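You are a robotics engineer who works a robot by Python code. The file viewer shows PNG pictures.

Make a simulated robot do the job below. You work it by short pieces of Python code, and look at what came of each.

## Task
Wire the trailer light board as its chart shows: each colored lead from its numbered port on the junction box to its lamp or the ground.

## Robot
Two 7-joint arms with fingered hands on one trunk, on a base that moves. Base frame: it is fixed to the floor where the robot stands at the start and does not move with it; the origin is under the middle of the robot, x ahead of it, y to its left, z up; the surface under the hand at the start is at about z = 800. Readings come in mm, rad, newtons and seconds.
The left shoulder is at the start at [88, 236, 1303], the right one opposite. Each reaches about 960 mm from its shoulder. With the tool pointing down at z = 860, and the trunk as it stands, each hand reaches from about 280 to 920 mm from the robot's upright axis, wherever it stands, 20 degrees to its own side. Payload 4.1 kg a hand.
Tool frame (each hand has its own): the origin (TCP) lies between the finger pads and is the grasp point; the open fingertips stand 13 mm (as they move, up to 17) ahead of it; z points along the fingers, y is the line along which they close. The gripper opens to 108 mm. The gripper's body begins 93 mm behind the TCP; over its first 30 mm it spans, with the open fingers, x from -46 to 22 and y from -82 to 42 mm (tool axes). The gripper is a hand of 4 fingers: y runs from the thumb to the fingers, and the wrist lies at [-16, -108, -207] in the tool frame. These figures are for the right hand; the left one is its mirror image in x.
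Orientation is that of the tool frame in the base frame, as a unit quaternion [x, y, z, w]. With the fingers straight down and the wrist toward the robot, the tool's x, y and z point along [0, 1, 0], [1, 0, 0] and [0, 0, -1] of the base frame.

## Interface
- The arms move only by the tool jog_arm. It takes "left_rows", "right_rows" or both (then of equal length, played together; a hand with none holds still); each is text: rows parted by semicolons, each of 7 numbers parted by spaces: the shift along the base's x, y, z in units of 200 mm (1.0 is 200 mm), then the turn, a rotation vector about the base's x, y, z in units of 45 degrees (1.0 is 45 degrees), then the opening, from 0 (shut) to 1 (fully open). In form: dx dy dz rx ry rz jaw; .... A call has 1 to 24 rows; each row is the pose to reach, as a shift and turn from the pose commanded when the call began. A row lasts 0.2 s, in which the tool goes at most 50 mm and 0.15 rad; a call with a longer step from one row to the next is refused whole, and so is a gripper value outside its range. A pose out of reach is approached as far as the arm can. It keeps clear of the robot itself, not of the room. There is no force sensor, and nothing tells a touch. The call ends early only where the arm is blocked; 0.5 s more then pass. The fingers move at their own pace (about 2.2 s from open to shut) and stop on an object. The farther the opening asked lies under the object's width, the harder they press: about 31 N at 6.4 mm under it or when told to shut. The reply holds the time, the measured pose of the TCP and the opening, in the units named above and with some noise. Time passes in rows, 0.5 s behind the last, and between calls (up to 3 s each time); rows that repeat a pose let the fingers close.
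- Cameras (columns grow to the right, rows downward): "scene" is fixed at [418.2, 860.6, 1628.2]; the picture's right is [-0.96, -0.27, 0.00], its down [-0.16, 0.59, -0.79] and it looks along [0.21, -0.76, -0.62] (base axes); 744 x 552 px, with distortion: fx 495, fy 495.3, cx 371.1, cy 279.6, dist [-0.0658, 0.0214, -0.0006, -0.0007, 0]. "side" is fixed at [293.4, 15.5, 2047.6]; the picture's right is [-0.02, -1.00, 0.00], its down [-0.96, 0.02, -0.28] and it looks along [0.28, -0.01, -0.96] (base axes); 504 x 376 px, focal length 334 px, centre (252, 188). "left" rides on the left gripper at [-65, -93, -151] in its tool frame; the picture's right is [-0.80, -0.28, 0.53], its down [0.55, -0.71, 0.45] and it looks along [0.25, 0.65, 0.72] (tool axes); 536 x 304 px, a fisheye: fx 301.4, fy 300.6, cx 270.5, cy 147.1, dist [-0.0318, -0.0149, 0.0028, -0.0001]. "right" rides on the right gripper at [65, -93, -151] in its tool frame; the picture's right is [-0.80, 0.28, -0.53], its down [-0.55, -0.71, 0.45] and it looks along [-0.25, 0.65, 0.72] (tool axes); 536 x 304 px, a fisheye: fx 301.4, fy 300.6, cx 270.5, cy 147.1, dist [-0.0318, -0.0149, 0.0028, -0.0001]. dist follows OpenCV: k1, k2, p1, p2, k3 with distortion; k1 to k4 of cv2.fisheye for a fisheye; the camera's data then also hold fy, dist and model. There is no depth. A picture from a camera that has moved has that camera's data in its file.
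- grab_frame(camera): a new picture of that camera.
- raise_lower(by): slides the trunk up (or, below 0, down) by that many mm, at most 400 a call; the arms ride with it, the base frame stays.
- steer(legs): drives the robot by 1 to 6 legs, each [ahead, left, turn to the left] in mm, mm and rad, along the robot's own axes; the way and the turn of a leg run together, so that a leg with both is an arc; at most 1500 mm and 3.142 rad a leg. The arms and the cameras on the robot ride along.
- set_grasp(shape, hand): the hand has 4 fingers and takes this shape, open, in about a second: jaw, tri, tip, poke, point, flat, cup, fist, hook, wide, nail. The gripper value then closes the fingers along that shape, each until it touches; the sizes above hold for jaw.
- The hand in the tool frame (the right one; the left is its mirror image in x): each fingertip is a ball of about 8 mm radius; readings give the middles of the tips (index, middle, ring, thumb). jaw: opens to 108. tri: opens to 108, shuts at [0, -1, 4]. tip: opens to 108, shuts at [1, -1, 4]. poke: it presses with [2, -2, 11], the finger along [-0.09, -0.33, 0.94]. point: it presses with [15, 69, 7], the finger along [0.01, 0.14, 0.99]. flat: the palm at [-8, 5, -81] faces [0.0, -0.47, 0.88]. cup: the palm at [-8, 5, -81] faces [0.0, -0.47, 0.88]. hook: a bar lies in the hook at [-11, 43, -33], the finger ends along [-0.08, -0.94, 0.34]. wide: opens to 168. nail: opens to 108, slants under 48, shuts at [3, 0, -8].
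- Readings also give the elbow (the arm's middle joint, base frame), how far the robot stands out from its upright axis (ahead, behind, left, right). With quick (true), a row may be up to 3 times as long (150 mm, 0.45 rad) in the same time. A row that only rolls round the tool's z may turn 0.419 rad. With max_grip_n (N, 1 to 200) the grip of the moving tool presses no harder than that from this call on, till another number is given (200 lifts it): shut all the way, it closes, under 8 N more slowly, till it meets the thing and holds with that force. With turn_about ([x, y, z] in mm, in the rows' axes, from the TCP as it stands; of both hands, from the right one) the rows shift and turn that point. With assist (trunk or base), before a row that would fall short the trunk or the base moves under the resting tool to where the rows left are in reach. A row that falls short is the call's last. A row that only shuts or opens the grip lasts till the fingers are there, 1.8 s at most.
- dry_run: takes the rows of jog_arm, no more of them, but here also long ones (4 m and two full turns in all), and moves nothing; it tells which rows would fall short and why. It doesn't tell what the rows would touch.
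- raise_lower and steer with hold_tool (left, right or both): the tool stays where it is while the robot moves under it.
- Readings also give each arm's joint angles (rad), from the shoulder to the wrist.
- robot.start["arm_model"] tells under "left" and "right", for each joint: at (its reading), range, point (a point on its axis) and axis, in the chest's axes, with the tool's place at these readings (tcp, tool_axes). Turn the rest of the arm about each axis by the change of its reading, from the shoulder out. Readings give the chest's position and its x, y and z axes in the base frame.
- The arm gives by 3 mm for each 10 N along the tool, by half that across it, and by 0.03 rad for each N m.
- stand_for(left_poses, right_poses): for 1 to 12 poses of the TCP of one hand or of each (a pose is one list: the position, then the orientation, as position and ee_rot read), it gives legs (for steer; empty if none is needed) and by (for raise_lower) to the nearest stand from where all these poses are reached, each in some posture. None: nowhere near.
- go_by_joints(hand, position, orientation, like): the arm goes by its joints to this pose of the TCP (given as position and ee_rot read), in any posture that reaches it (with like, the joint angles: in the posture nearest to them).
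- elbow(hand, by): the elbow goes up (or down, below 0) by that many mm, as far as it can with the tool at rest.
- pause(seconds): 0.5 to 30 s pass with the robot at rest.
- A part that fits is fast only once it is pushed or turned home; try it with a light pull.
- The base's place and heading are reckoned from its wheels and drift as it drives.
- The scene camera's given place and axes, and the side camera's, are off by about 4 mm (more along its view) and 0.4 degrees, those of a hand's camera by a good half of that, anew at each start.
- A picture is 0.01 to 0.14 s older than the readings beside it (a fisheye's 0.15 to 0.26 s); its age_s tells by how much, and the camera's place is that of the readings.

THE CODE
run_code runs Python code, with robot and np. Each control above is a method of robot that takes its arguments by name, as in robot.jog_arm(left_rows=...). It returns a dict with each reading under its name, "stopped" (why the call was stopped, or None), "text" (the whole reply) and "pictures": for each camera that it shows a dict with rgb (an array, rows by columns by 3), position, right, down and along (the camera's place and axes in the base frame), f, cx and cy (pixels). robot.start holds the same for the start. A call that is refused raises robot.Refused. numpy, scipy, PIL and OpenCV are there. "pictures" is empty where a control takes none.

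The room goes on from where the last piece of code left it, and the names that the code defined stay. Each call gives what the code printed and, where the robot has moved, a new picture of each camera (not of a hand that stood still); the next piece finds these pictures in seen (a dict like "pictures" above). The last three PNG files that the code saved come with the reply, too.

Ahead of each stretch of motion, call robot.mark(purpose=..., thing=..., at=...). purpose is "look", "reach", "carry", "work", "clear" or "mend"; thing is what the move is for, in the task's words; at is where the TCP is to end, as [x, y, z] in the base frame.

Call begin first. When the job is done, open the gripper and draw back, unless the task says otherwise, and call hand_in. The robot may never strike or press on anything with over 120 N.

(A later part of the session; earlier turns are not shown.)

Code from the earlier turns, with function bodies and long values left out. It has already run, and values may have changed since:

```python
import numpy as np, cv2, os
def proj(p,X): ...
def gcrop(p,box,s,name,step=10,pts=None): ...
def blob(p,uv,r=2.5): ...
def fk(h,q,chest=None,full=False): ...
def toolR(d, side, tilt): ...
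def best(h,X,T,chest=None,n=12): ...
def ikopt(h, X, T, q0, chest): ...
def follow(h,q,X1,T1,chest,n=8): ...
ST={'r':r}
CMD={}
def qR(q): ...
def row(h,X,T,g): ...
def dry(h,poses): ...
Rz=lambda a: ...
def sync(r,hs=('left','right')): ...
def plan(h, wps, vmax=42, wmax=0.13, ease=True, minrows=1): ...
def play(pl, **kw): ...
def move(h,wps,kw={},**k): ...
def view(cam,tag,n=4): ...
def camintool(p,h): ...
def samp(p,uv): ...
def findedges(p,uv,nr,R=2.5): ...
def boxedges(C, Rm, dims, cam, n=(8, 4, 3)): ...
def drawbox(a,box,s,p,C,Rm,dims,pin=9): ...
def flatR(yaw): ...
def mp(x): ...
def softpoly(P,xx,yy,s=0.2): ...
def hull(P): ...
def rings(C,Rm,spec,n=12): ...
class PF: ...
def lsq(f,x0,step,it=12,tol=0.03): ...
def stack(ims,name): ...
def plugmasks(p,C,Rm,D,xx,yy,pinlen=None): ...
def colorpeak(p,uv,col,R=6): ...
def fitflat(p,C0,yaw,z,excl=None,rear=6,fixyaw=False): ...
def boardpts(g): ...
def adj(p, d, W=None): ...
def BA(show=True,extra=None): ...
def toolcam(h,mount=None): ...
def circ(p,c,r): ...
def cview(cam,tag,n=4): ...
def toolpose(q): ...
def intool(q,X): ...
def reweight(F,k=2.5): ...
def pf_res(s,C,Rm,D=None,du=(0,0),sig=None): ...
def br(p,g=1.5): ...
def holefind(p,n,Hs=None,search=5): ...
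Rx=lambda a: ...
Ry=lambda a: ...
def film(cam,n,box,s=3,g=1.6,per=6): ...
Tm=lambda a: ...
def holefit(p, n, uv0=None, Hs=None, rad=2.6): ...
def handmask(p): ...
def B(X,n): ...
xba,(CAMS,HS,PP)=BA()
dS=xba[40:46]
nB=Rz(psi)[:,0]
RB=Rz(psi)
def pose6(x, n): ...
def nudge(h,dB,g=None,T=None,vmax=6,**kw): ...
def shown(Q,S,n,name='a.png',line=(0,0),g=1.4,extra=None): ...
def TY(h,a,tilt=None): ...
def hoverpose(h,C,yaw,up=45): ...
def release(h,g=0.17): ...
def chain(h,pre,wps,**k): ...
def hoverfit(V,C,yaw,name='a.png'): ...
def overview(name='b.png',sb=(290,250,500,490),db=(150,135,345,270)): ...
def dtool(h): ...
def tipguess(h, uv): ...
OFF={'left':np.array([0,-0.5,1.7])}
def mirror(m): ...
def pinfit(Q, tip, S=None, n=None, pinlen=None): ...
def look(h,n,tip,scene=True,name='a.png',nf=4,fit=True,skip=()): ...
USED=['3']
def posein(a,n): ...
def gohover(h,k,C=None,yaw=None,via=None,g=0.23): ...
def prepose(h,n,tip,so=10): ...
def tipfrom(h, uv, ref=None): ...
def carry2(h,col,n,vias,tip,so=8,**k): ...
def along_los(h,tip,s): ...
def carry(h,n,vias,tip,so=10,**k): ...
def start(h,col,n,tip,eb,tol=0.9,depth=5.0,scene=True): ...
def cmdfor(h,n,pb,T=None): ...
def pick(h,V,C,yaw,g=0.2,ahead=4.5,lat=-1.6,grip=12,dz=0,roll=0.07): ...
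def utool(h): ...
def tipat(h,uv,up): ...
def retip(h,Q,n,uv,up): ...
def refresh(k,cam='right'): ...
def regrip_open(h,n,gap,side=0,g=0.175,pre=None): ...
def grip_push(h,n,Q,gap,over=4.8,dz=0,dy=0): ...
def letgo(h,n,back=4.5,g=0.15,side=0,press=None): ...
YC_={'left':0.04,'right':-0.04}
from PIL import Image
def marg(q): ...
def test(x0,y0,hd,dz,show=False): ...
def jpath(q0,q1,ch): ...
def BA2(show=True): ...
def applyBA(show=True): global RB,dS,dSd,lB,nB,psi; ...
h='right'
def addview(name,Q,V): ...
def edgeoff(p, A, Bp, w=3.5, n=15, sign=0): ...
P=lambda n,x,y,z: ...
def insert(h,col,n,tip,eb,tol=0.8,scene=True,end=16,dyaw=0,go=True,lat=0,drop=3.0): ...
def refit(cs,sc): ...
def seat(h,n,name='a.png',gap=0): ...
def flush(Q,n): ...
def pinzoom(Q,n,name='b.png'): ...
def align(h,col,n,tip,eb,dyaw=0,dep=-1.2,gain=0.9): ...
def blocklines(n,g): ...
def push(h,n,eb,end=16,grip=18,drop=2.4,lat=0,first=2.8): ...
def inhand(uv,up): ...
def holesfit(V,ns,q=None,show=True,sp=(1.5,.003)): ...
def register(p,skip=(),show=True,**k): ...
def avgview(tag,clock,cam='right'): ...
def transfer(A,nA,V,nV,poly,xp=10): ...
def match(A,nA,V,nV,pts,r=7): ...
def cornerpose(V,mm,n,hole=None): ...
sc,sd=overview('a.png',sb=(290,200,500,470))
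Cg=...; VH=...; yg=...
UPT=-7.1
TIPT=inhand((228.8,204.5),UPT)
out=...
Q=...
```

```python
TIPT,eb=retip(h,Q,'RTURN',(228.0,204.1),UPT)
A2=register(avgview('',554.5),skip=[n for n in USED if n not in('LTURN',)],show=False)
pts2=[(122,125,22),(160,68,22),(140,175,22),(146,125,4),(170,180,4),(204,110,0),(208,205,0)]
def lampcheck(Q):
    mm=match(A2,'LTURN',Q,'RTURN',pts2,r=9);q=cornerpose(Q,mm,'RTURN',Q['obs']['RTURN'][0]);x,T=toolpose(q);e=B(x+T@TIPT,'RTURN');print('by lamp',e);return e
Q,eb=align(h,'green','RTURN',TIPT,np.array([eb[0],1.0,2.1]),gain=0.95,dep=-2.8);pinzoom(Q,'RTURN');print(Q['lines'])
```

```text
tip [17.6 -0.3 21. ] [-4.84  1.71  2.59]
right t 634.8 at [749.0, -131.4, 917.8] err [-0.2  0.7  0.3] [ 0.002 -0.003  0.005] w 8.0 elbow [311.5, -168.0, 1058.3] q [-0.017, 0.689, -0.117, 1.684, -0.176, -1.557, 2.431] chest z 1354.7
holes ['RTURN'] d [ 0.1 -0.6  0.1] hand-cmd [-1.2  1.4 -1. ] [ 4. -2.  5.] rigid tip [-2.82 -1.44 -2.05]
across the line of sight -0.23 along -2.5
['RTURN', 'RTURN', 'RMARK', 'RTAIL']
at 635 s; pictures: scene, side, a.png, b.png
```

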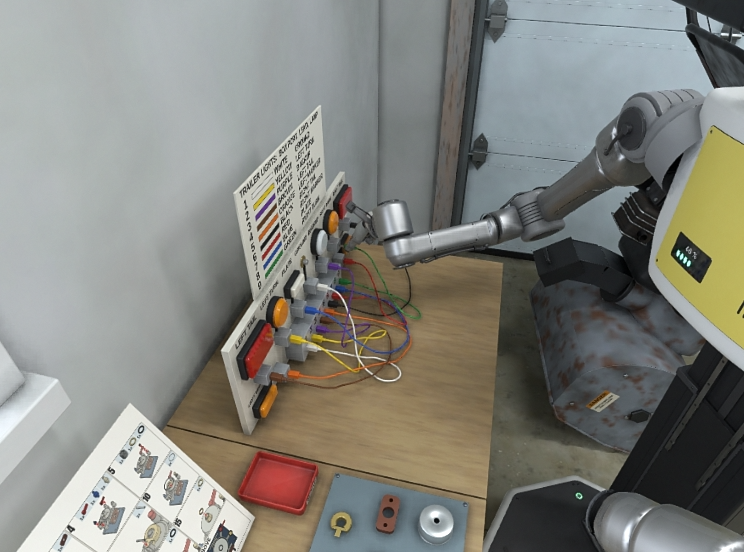

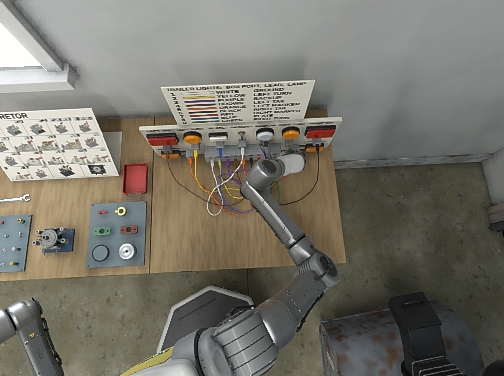

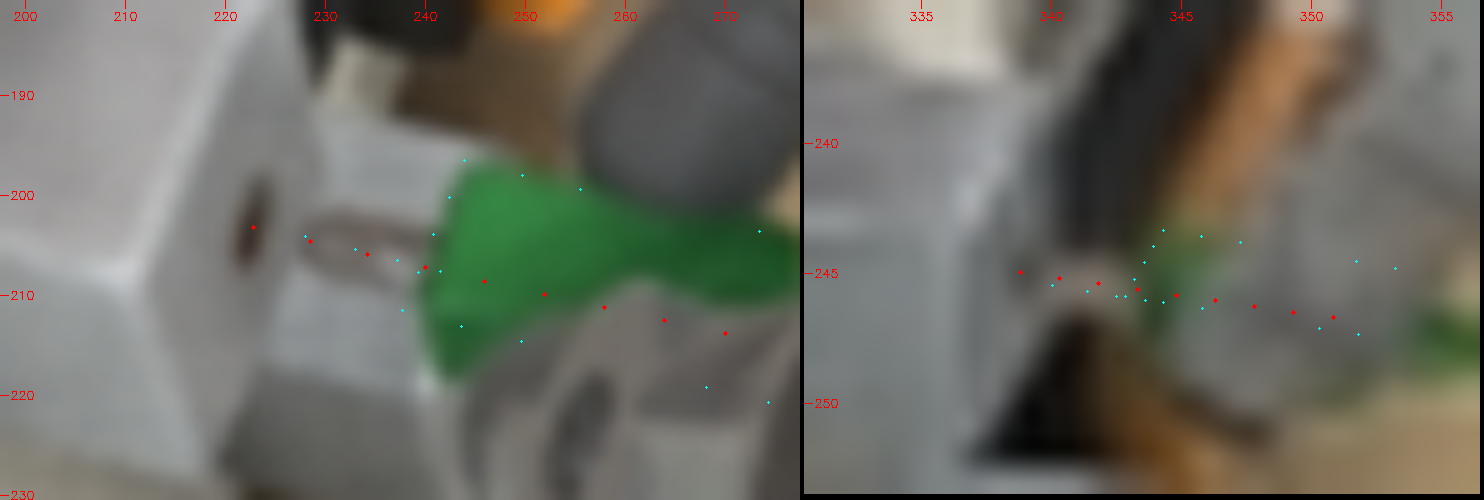

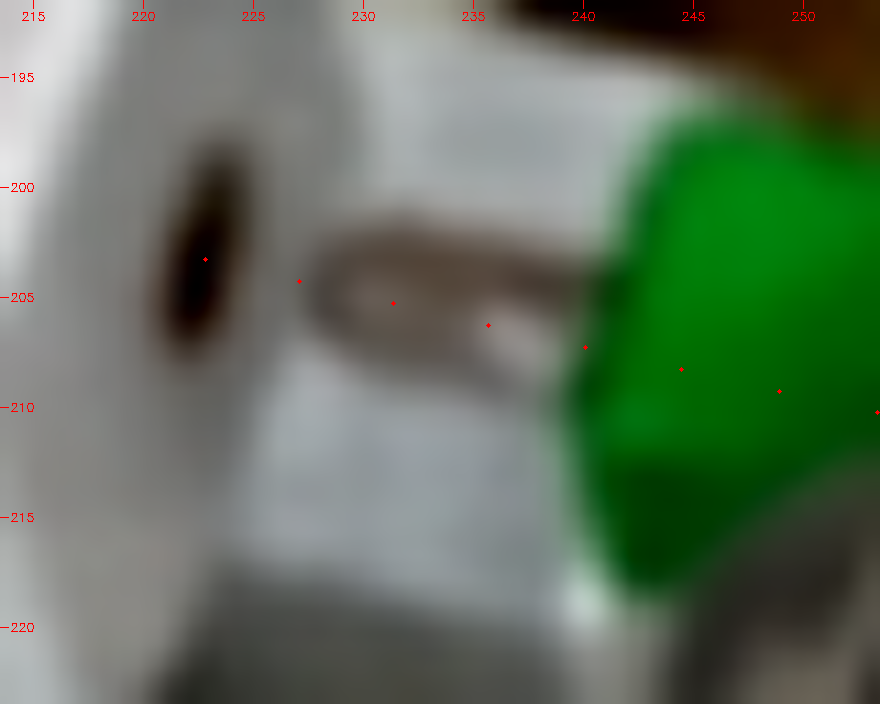

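```python
Qa=register(avgview('',633.9),skip=USED,show=True);Qb=register(avgview('',634.8),skip=USED,show=True)
e1=lampcheck(Qa);e2=lampcheck(Qb)
ia=gcrop(br(A2,1.4),(100,50,260,240),4,None,20,pts=[p[:2] for p in pts2]);ib=gcrop(br(Qb,1.4),(100,50,260,240),4,None,20,pts=[m[1] for m in match(A2,'LTURN',Qb,'RTURN',pts2,r=9)]);Image.fromarray(np.hstack([ia,ib])).save('a.png')
```

```text
rej line RMARK -0.3 2.0
reg [ 0.2 -0.1 -0.5] [ 0.5 -0.8 -1.1] ['RTURN'] ['RTURN', 'RTURN', 'RMARK', 'RTAIL', 'RTAIL'] [ 0.1  0.6 -0.4  0.6 -0.2  0.8  0.3] [0.49 0.49 0.74]
rej line RMARK 1.0 2.5
rej line RTAIL -1.4 7.3
reg [ 0.1 -0.1 -0. ] [-0.2 -0.9 -1.2] ['RTURN'] ['RTURN', 'RTURN', 'RMARK', 'RTAIL'] [ 0.3  0.4 -0.1  0.6 -0.4  0.8] [0.51 0.49 1.23]
(122, 125) [-0.95 -1.01] 2.5
(160, 68) [-0.29 -1.68] 2.7
(140, 175) [0.38 0.24] 5.0
(146, 125) [-1.1 -0.1] 5.1
(170, 180) [-0.96 -1.  ] 6.5
(204, 110) [-0.24  2.44] 4.9
(208, 205) [-0.41  0.98] 4.0
[ 0.2 -0.1  1.1] [-1.3 -2.1 -2.2] [ 0.   0.5 -0.1  0.8 -1.1 -0.5  0.1 -0.4  0.3  0.9  0.1 -3.   0.2 -1.
 -0.1  0.3]
by lamp [-4.57  1.2   1.7 ]
(122, 125) [0.82 0.31] 1.5
(160, 68) [0.67 0.86] 2.9
(140, 175) [1.3  0.75] 3.5
(146, 125) [0.83 0.56] 4.3
(170, 180) [ 0.17 -0.35] 6.8
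(204, 110) [-0.06  4.33] 4.5
(208, 205) [-0.25  1.62] 4.7
[ 0.3 -0.  -1.4] [ 1.6 -0.2 -1.1] [ 0.1  0.3 -0.1  0.3 -0.7 -0.7 -0.   0.1  0.2  0.4  0.2 -3.5  0.2 -1.6
 -0.1  0.3]
by lamp [-3.3  -0.87 -0.88]
(122, 125) [0.82 0.31] 1.5
(160, 68) [0.67 0.86] 2.9
(140, 175) [1.3  0.75] 3.5
(146, 125) [0.83 0.56] 4.3
(170, 180) [ 0.17 -0.35] 6.8
(204, 110) [-0.06  4.33] 4.5
(208, 205) [-0.25  1.62] 4.7
at 635 s; pictures: a.png
```

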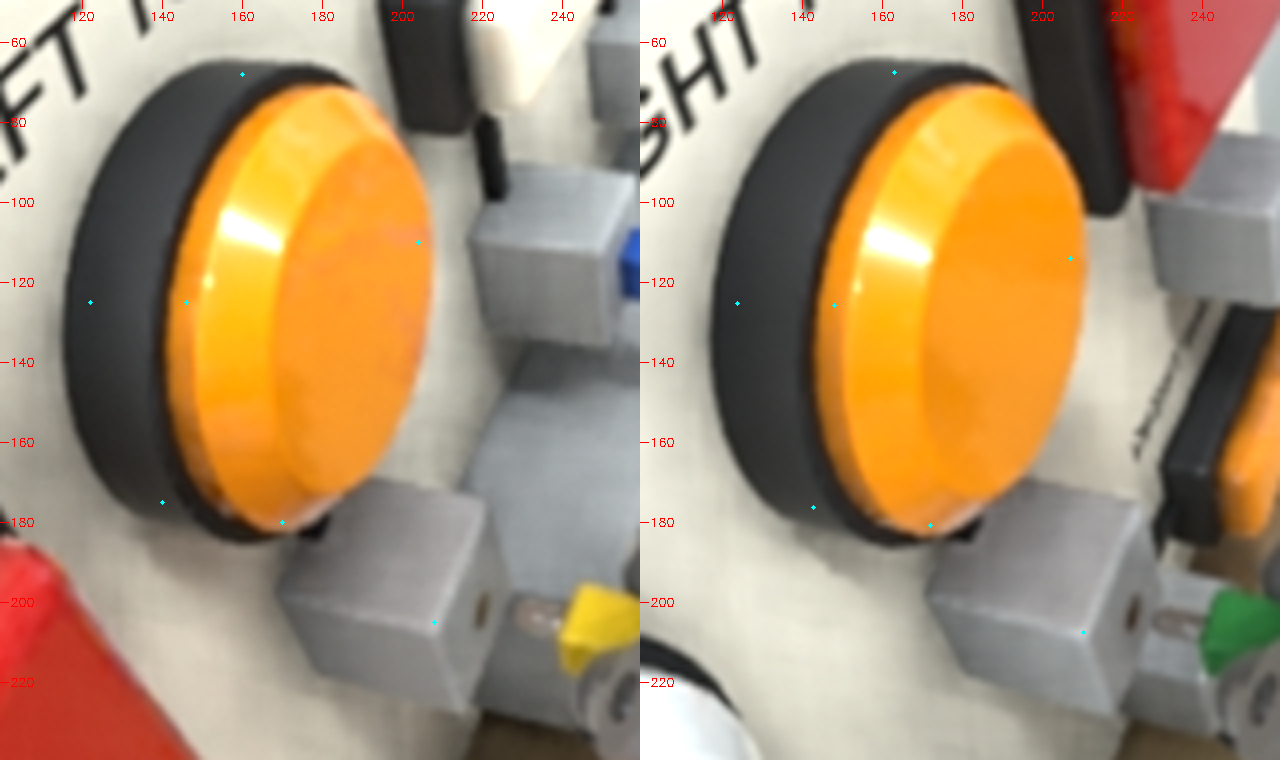

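```python
Q=push(h,'RTURN',np.array([-3.3,-0.75,-0.7]),end=16.8,drop=2.7)
```

```text
right t 636.1 at [753.1, -132.2, 918.3] err [-2.2 -0.9  0.4] [ 0.002 -0.003  0.005] w 6.6 elbow [315.5, -165.9, 1054.4] q [-0.002, 0.689, -0.117, 1.665, -0.173, -1.552, 2.426] chest z 1354.7
right t 638.0 at [763.1, -130.5, 918.7] err [-6.2  0.5  3.3] [0.001 0.002 0.002] w 7.7 elbow [325.7, -158.7, 1056.2] q [0.03, 0.688, -0.12, 1.62, -0.169, -1.539, 2.417] chest z 1352.2
[[0.4, 11.3, 4.7], [-8.7, -2.2, -64.5], [-26.7, -5.5, -71.1], [1.3, -11.5, 2.1]]
holes [] hand-cmd [-6.9  1.9  2.4] tips [[-12.2, -11.2, 2.8], [-12.2, 11.6, 5.4]]
front edge 0.11 px (home -0.3..-1), contrast 17, block edge 0.80 (0.77)
at 638 s; pictures: scene, right, side, a.png
```

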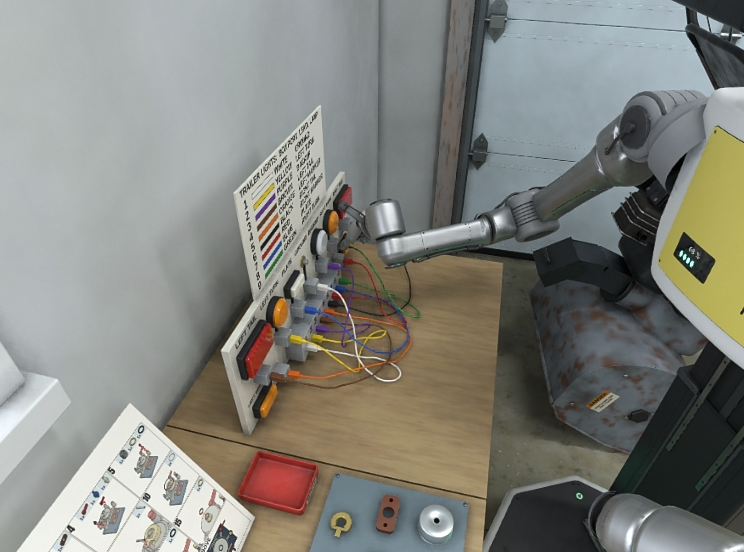

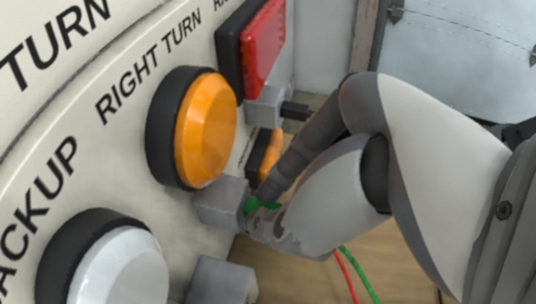

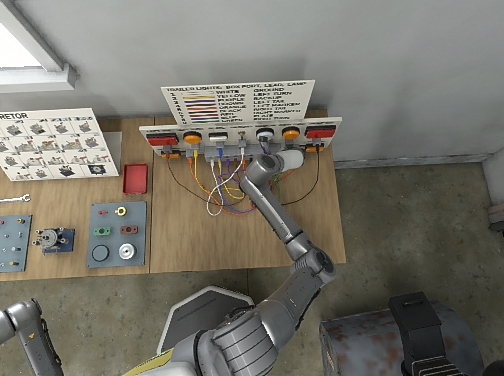

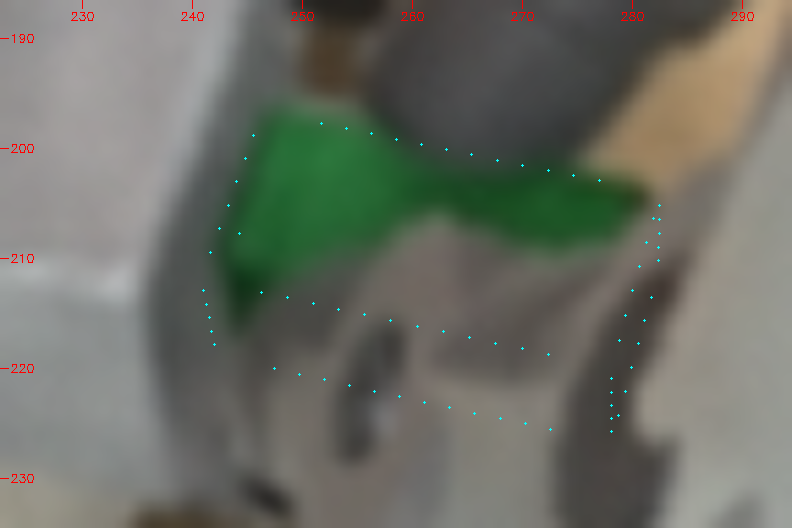

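```python
robot.mark(purpose="clear",thing="green lead's plug in the right turn lamp's socket",at=[float(v) for v in CMD[h][0]+RB@[-34,14,45]])
Q=letgo(h,'RTURN',back=7.0,g=0.19,side=0,press=[0.3,0.4,-0.8]);flush(Q,'RTURN')
sc,sd=overview('a.png',sb=(240,200,450,430))
```

```text
right t 640.5 at [736.2, -119.6, 962.0] err [ 1.3 -2.3  1.1] [ 0.002 -0.     0.   ] w 25.5 elbow [314.0, -171.5, 1058.8] q [-0.014, 0.702, -0.091, 1.826, -0.162, -1.695, 2.381] chest z 1352.7
[]
RTURN: front edge 0.44 px, contrast 26, block edge 0.76
at 640 s; pictures: scene, right, side, c.png, a.png
```

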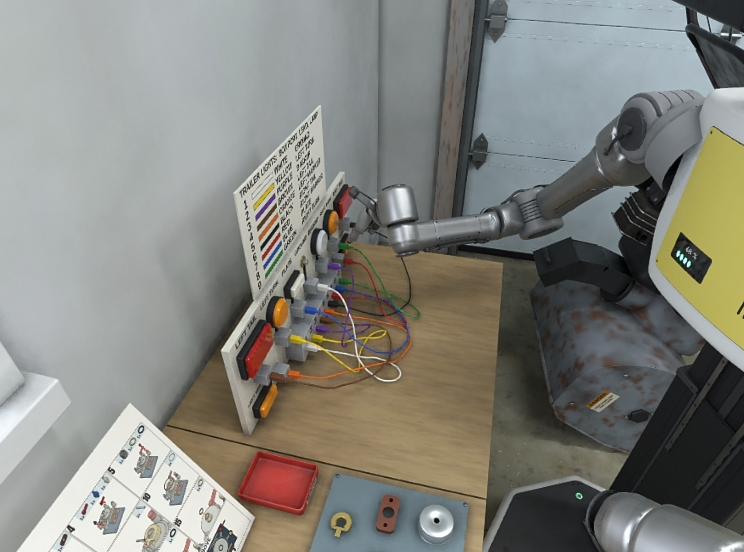

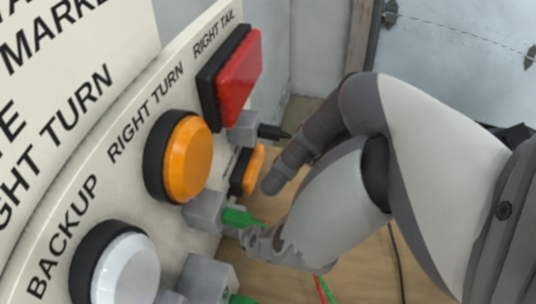

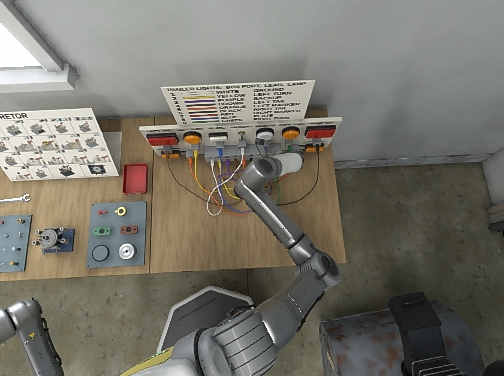

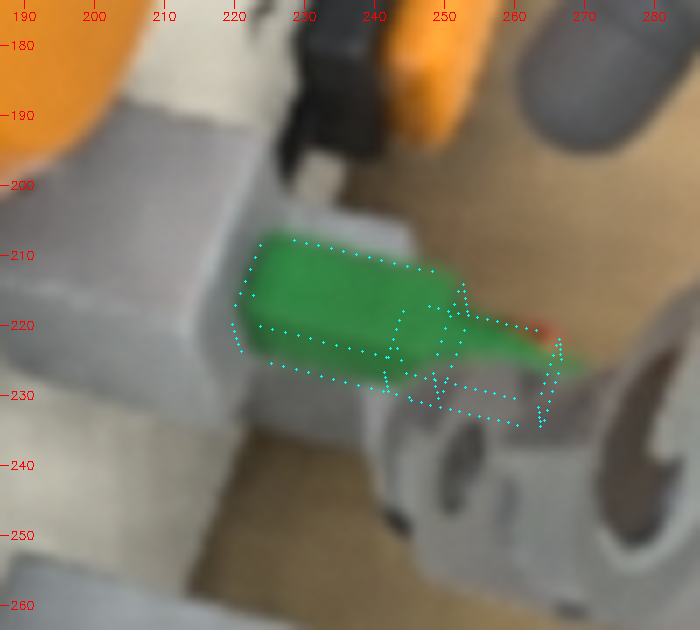

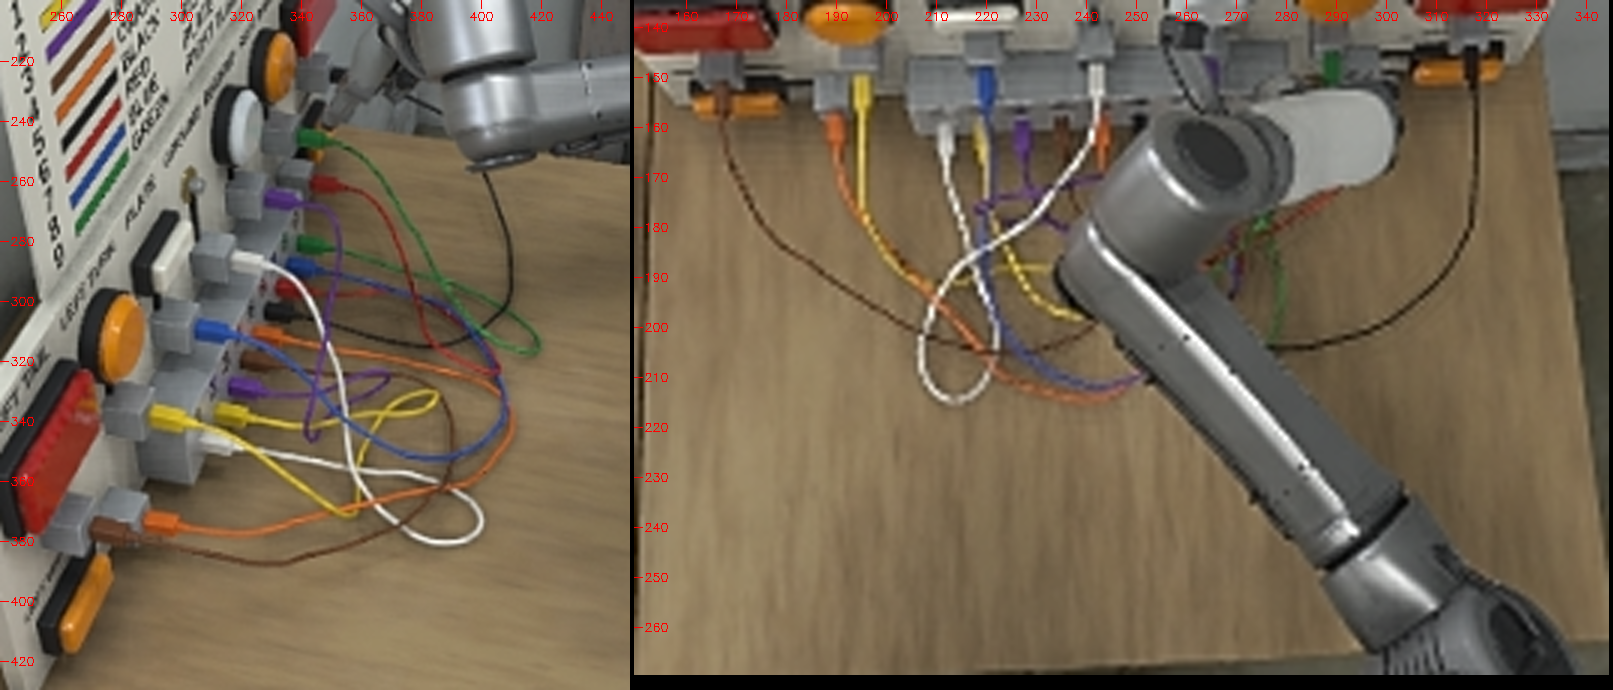

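```python
Xe=np.array([540,-40,1060.]);Te=TY(h,0.55)
robot.mark(purpose="clear",thing="the wired trailer light board",at=[float(v) for v in Xe])
pl=plan(h,[((690,-110,1010),TY(h,0.15),0.4),(Xe,Te,1.0)],vmax=32);pl+=[pl[-1]]
L=[(CMD['left'][0],CMD['left'][1],g) for g in np.minimum(np.linspace(0.35,1.2,len(pl)),1)]
t=robot.dry_run(right_rows=';'.join(row(h,*p) for p in pl))['text'];print(t)
if 'every row' in t: r=play({h:pl,'left':L})
```

```text
right hand would fall short: row 8, 9, 10 (row 8: joint 4 at its end (1 is at the shoulder); short by 29.0 mm and 0.052 rad; the last pose is in reach with the trunk moved by 50.0 mm; with assist the robot looks for a place from which the rows are in reach)
right fingertips at the last pose, as now bent (base frame): [[554.0, -57.0, 1056.0], [505.0, -57.0, 1099.0], [488.0, -63.0, 1094.0], [529.0, -21.0, 1057.0]]
at 640 s; pictures: scene, side
```

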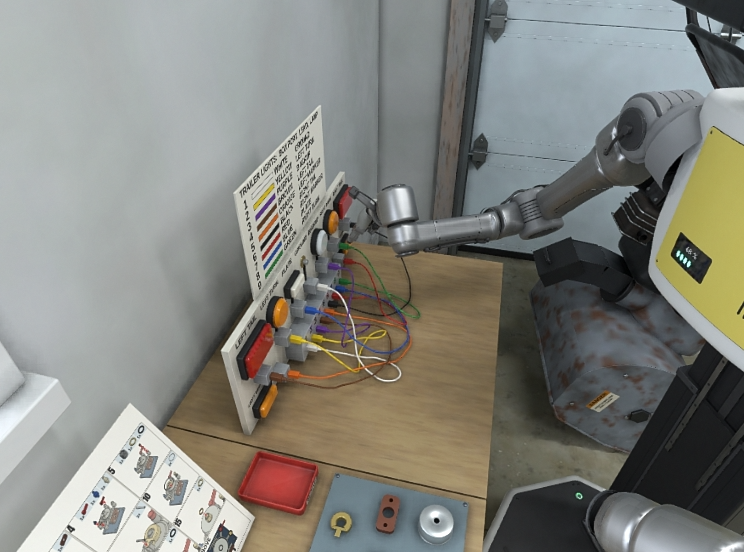

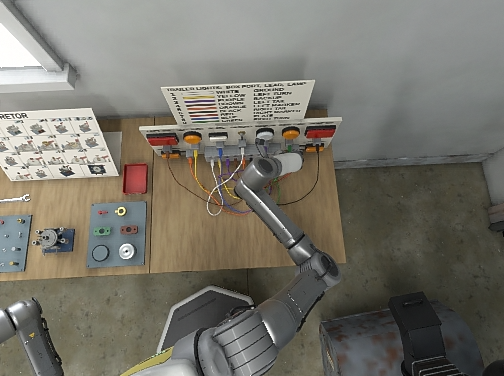

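```python
r=ST['r'];ch=(np.array(r['chest position']),np.array(r['chest axes']).T);q0=np.array(r['right_joint angles'])
for Xe,ye in [((545,-30,1010),0.8),((560,-20,1010),0.85),((580,-20,1020),0.8)]:
    Xe=np.array(Xe,float);Te=TY(h,ye)
    pl=plan(h,[((690,-110,998),TY(h,0.2),0.4),(Xe,Te,1.0)],vmax=32);pl+=[pl[-1]]
    t=robot.dry_run(right_rows=';'.join(row(h,*p) for p in pl))['text'];q,e=follow(h,q0,Xe,Te,ch);print(Xe,t.split('\n')[0],fk(h,q,ch,True)[2][3].round(0),q.round(2))
    if 'every row' in t: break
if 'every row' in t:
    robot.mark(purpose="clear",thing="the wired trailer light board",at=[float(v) for v in Xe])
    L=[(CMD['left'][0],CMD['left'][1],g) for g in np.minimum(np.linspace(0.35,1.2,len(pl)),1)]
    r=play({h:pl,'left':L})
```

```text
[ 545.  -30. 1010.] every row is in reach [ 106. -232. 1080.] [-0.58  0.6   0.    2.48 -0.12 -1.27  1.81]
right t 643.7 at [546.0, -27.0, 1011.0] err [1. 3. 1.] [0.002 0.    0.   ] w 105.7 elbow [137.6, -285.1, 1135.9] q [-0.625, 0.826, -0.101, 2.487, -0.164, -1.243, 2.084] chest z 1355.5
left t 643.7 at [277.6, 790.5, 1044.1] err [-1.   1.4  0.9] [0. 0. 0.] w 103.0 elbow [-43.6, 569.0, 986.0] q [0.033, 0.272, -0.185, 2.281, -0.497, -1.805, 1.747] chest z 1355.5
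at 644 s; pictures: scene, right, left, side
```

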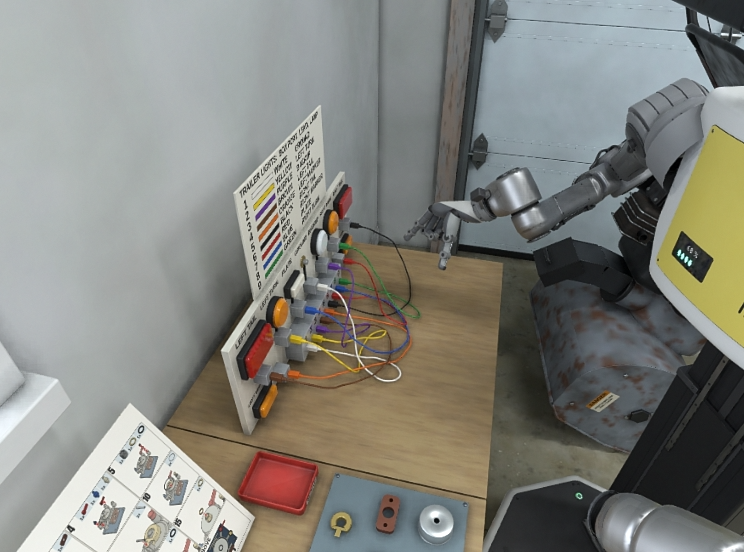

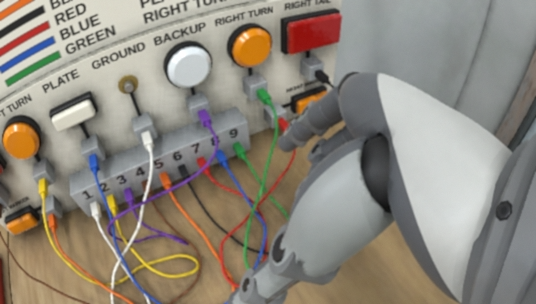

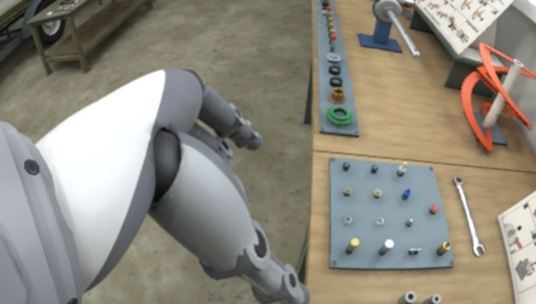

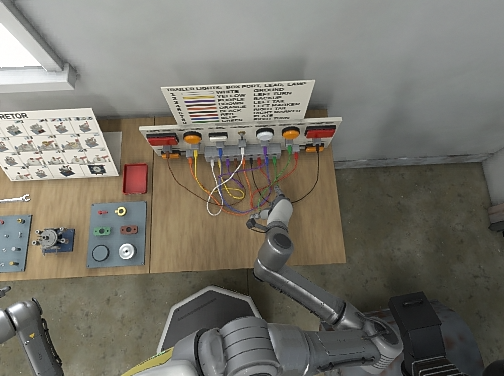

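```python
S=adj(view('scene','final',12),dS);ims=[]
for n in list('123456789')+['LTAIL','LMARK','LTURN','PLATE','GND','BACK','RTURN','RMARK','RTAIL']:
    c=proj(S,HS[n]-12*nB)[0].round().astype(int);bx=(c[0]-11,c[1]-7,c[0]+11,c[1]+7);a=gcrop(br(S,1.35),bx,12,None,0);drawbox(a,bx,12,S,HS[n]-12*nB,RB,(24,12,9),0)
    cv2.putText(a,n,(4,16),0,.55,(255,255,255),2);ims.append(np.pad(a,((0,3),(0,3),(0,0))))
Image.fromarray(np.vstack([np.hstack(ims[i:i+6]) for i in (0,6,12)])).save('a.png')
V=cview(h,'final',8);D=view('side','final',8)
stack([gcrop(br(V,1.15),(0,0,345,260),4,None,0),gcrop(br(D,1.0),(150,80,345,165),7,None,0)],'b.png')
s0=robot.start['pictures'];row1=np.hstack([s0['scene']['rgb'],S['rgb']]);row2=np.hstack([cv2.resize(s0['side']['rgb'],(744,555)),cv2.resize(D['rgb'],(744,555))])
Image.fromarray(np.vstack([row1,row2])).save('c.png')
```

```text
at 644 s; pictures: a.png, b.png, c.png
```

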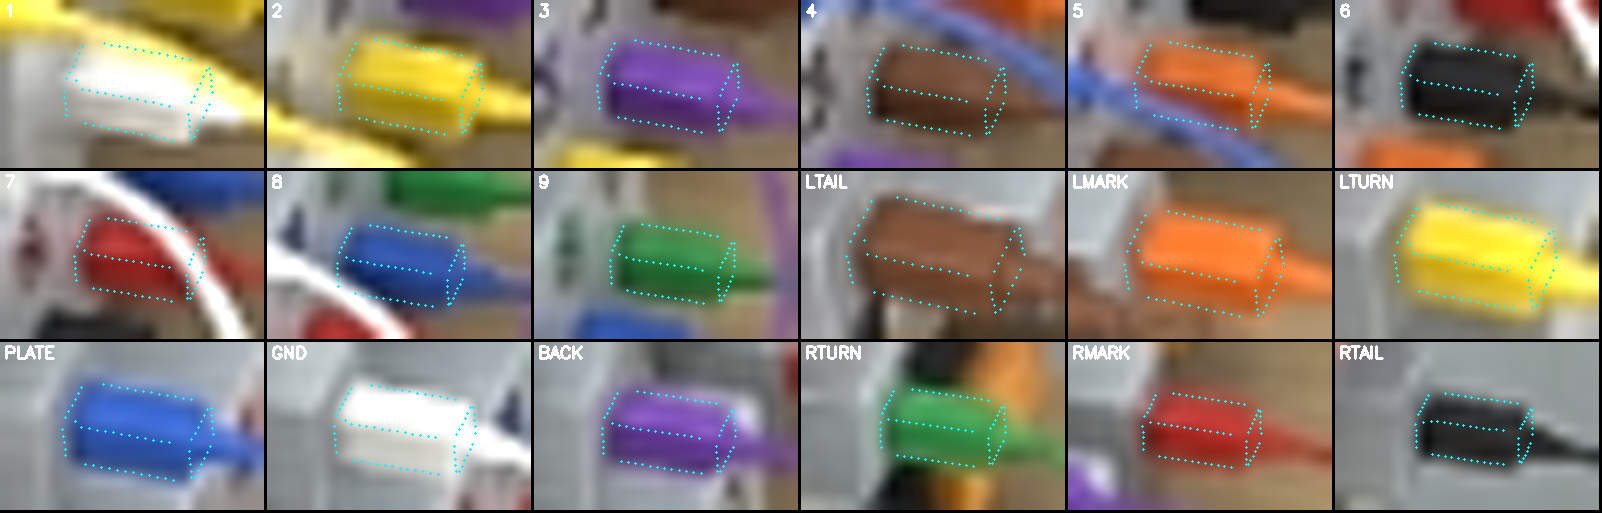

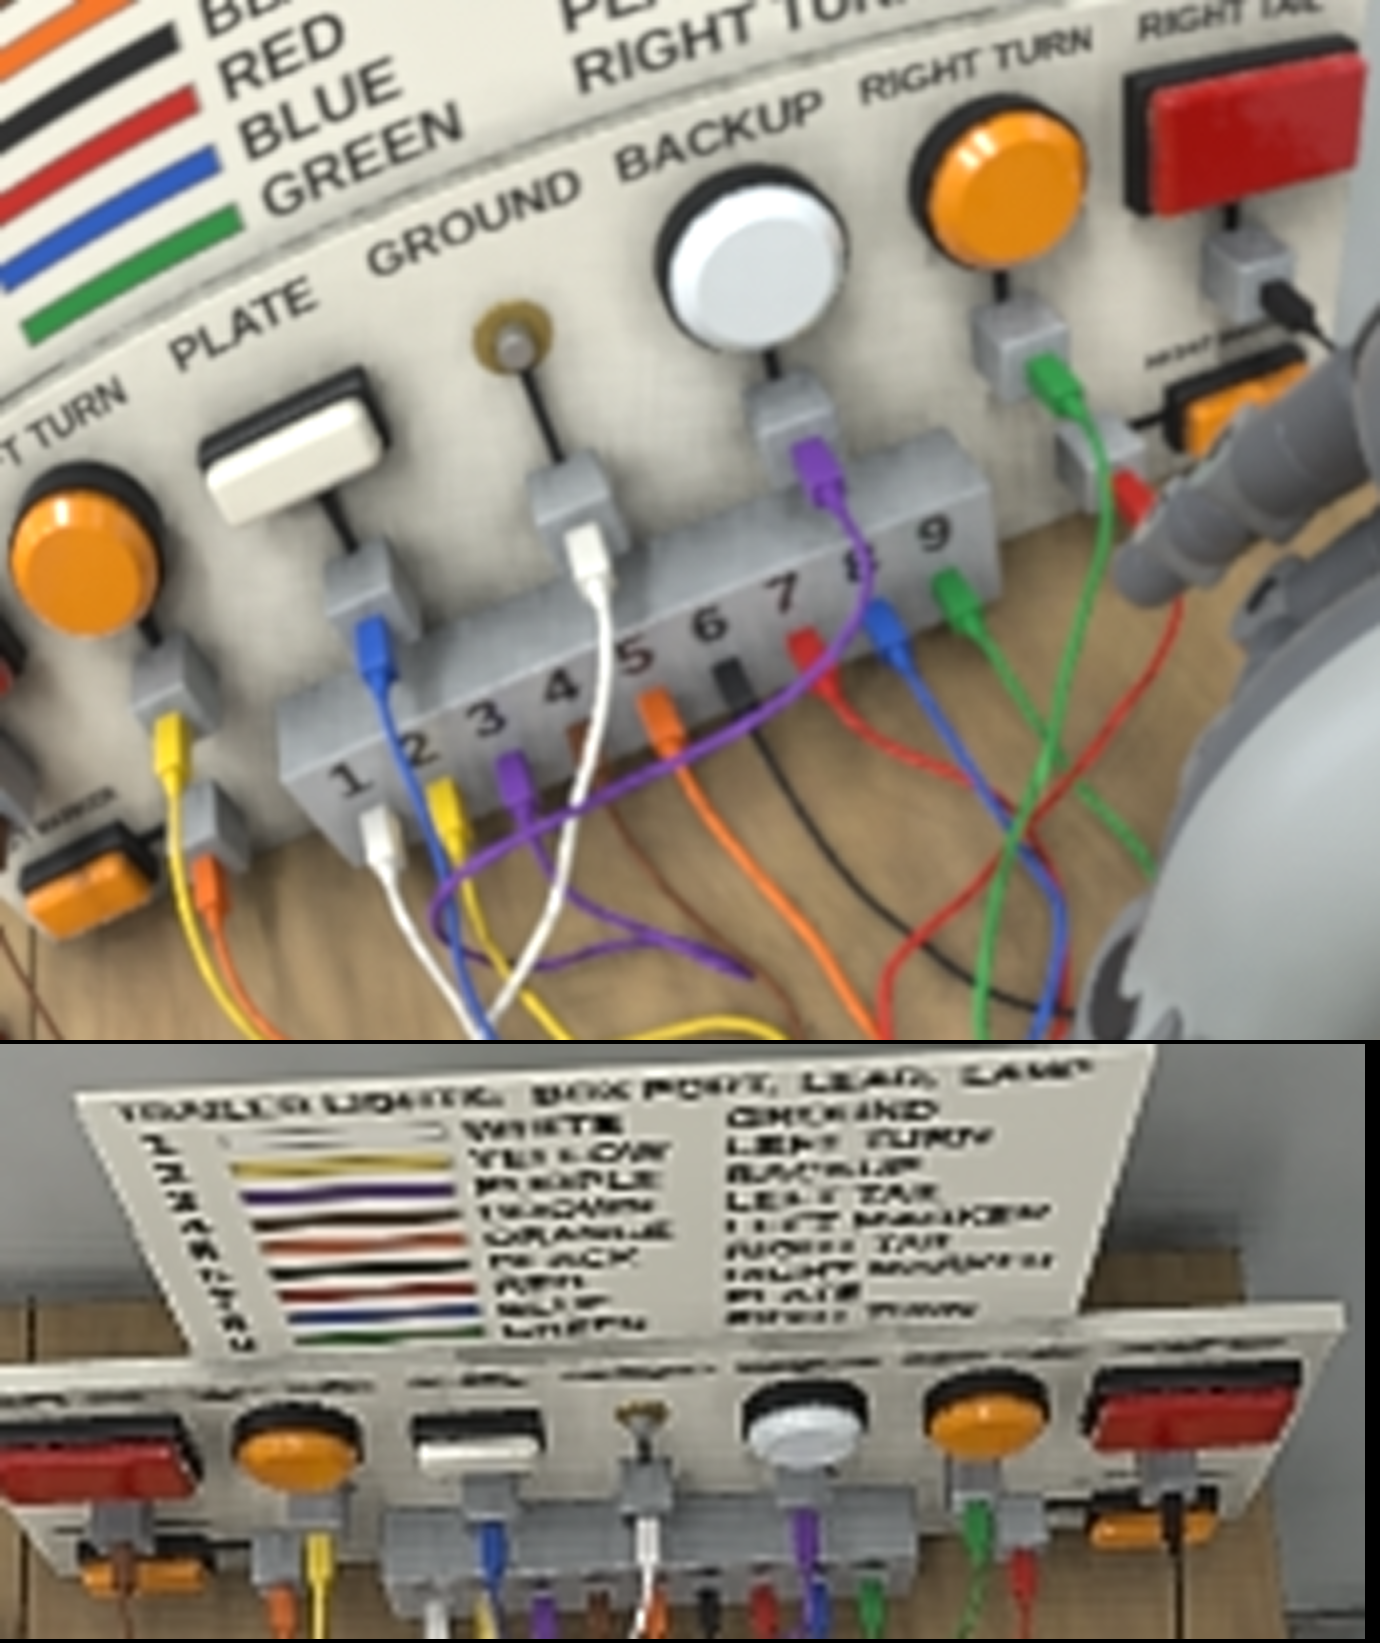

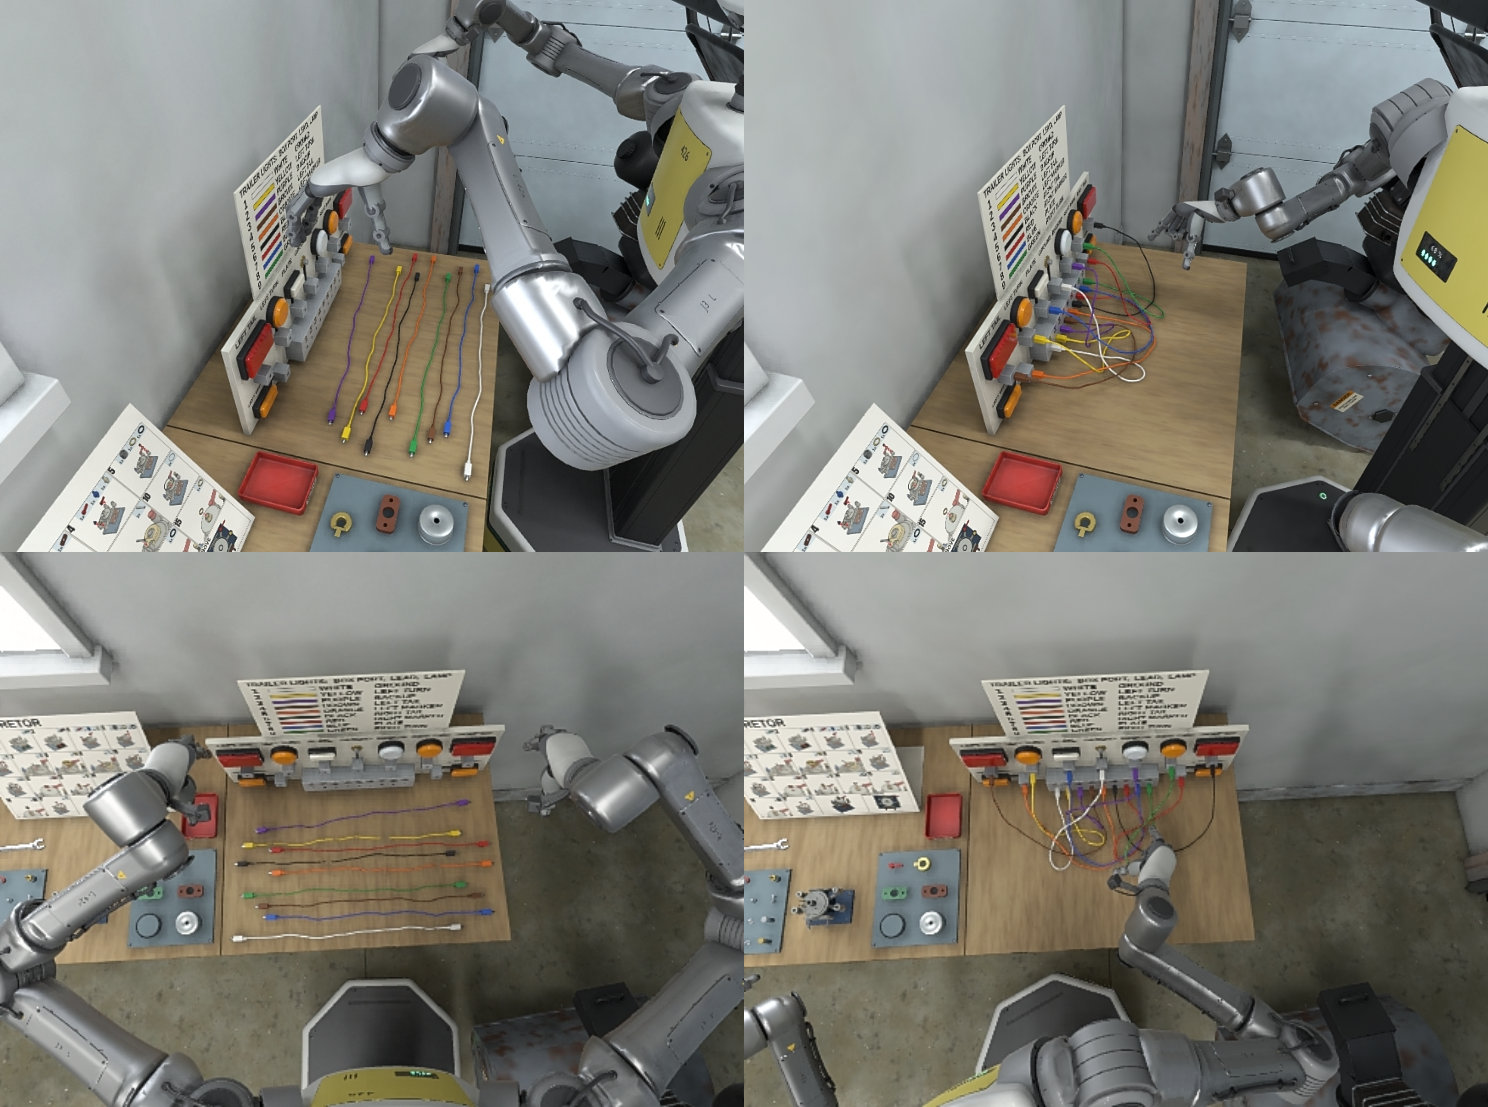

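Request:
hand_in()

```text
Handed in.
```

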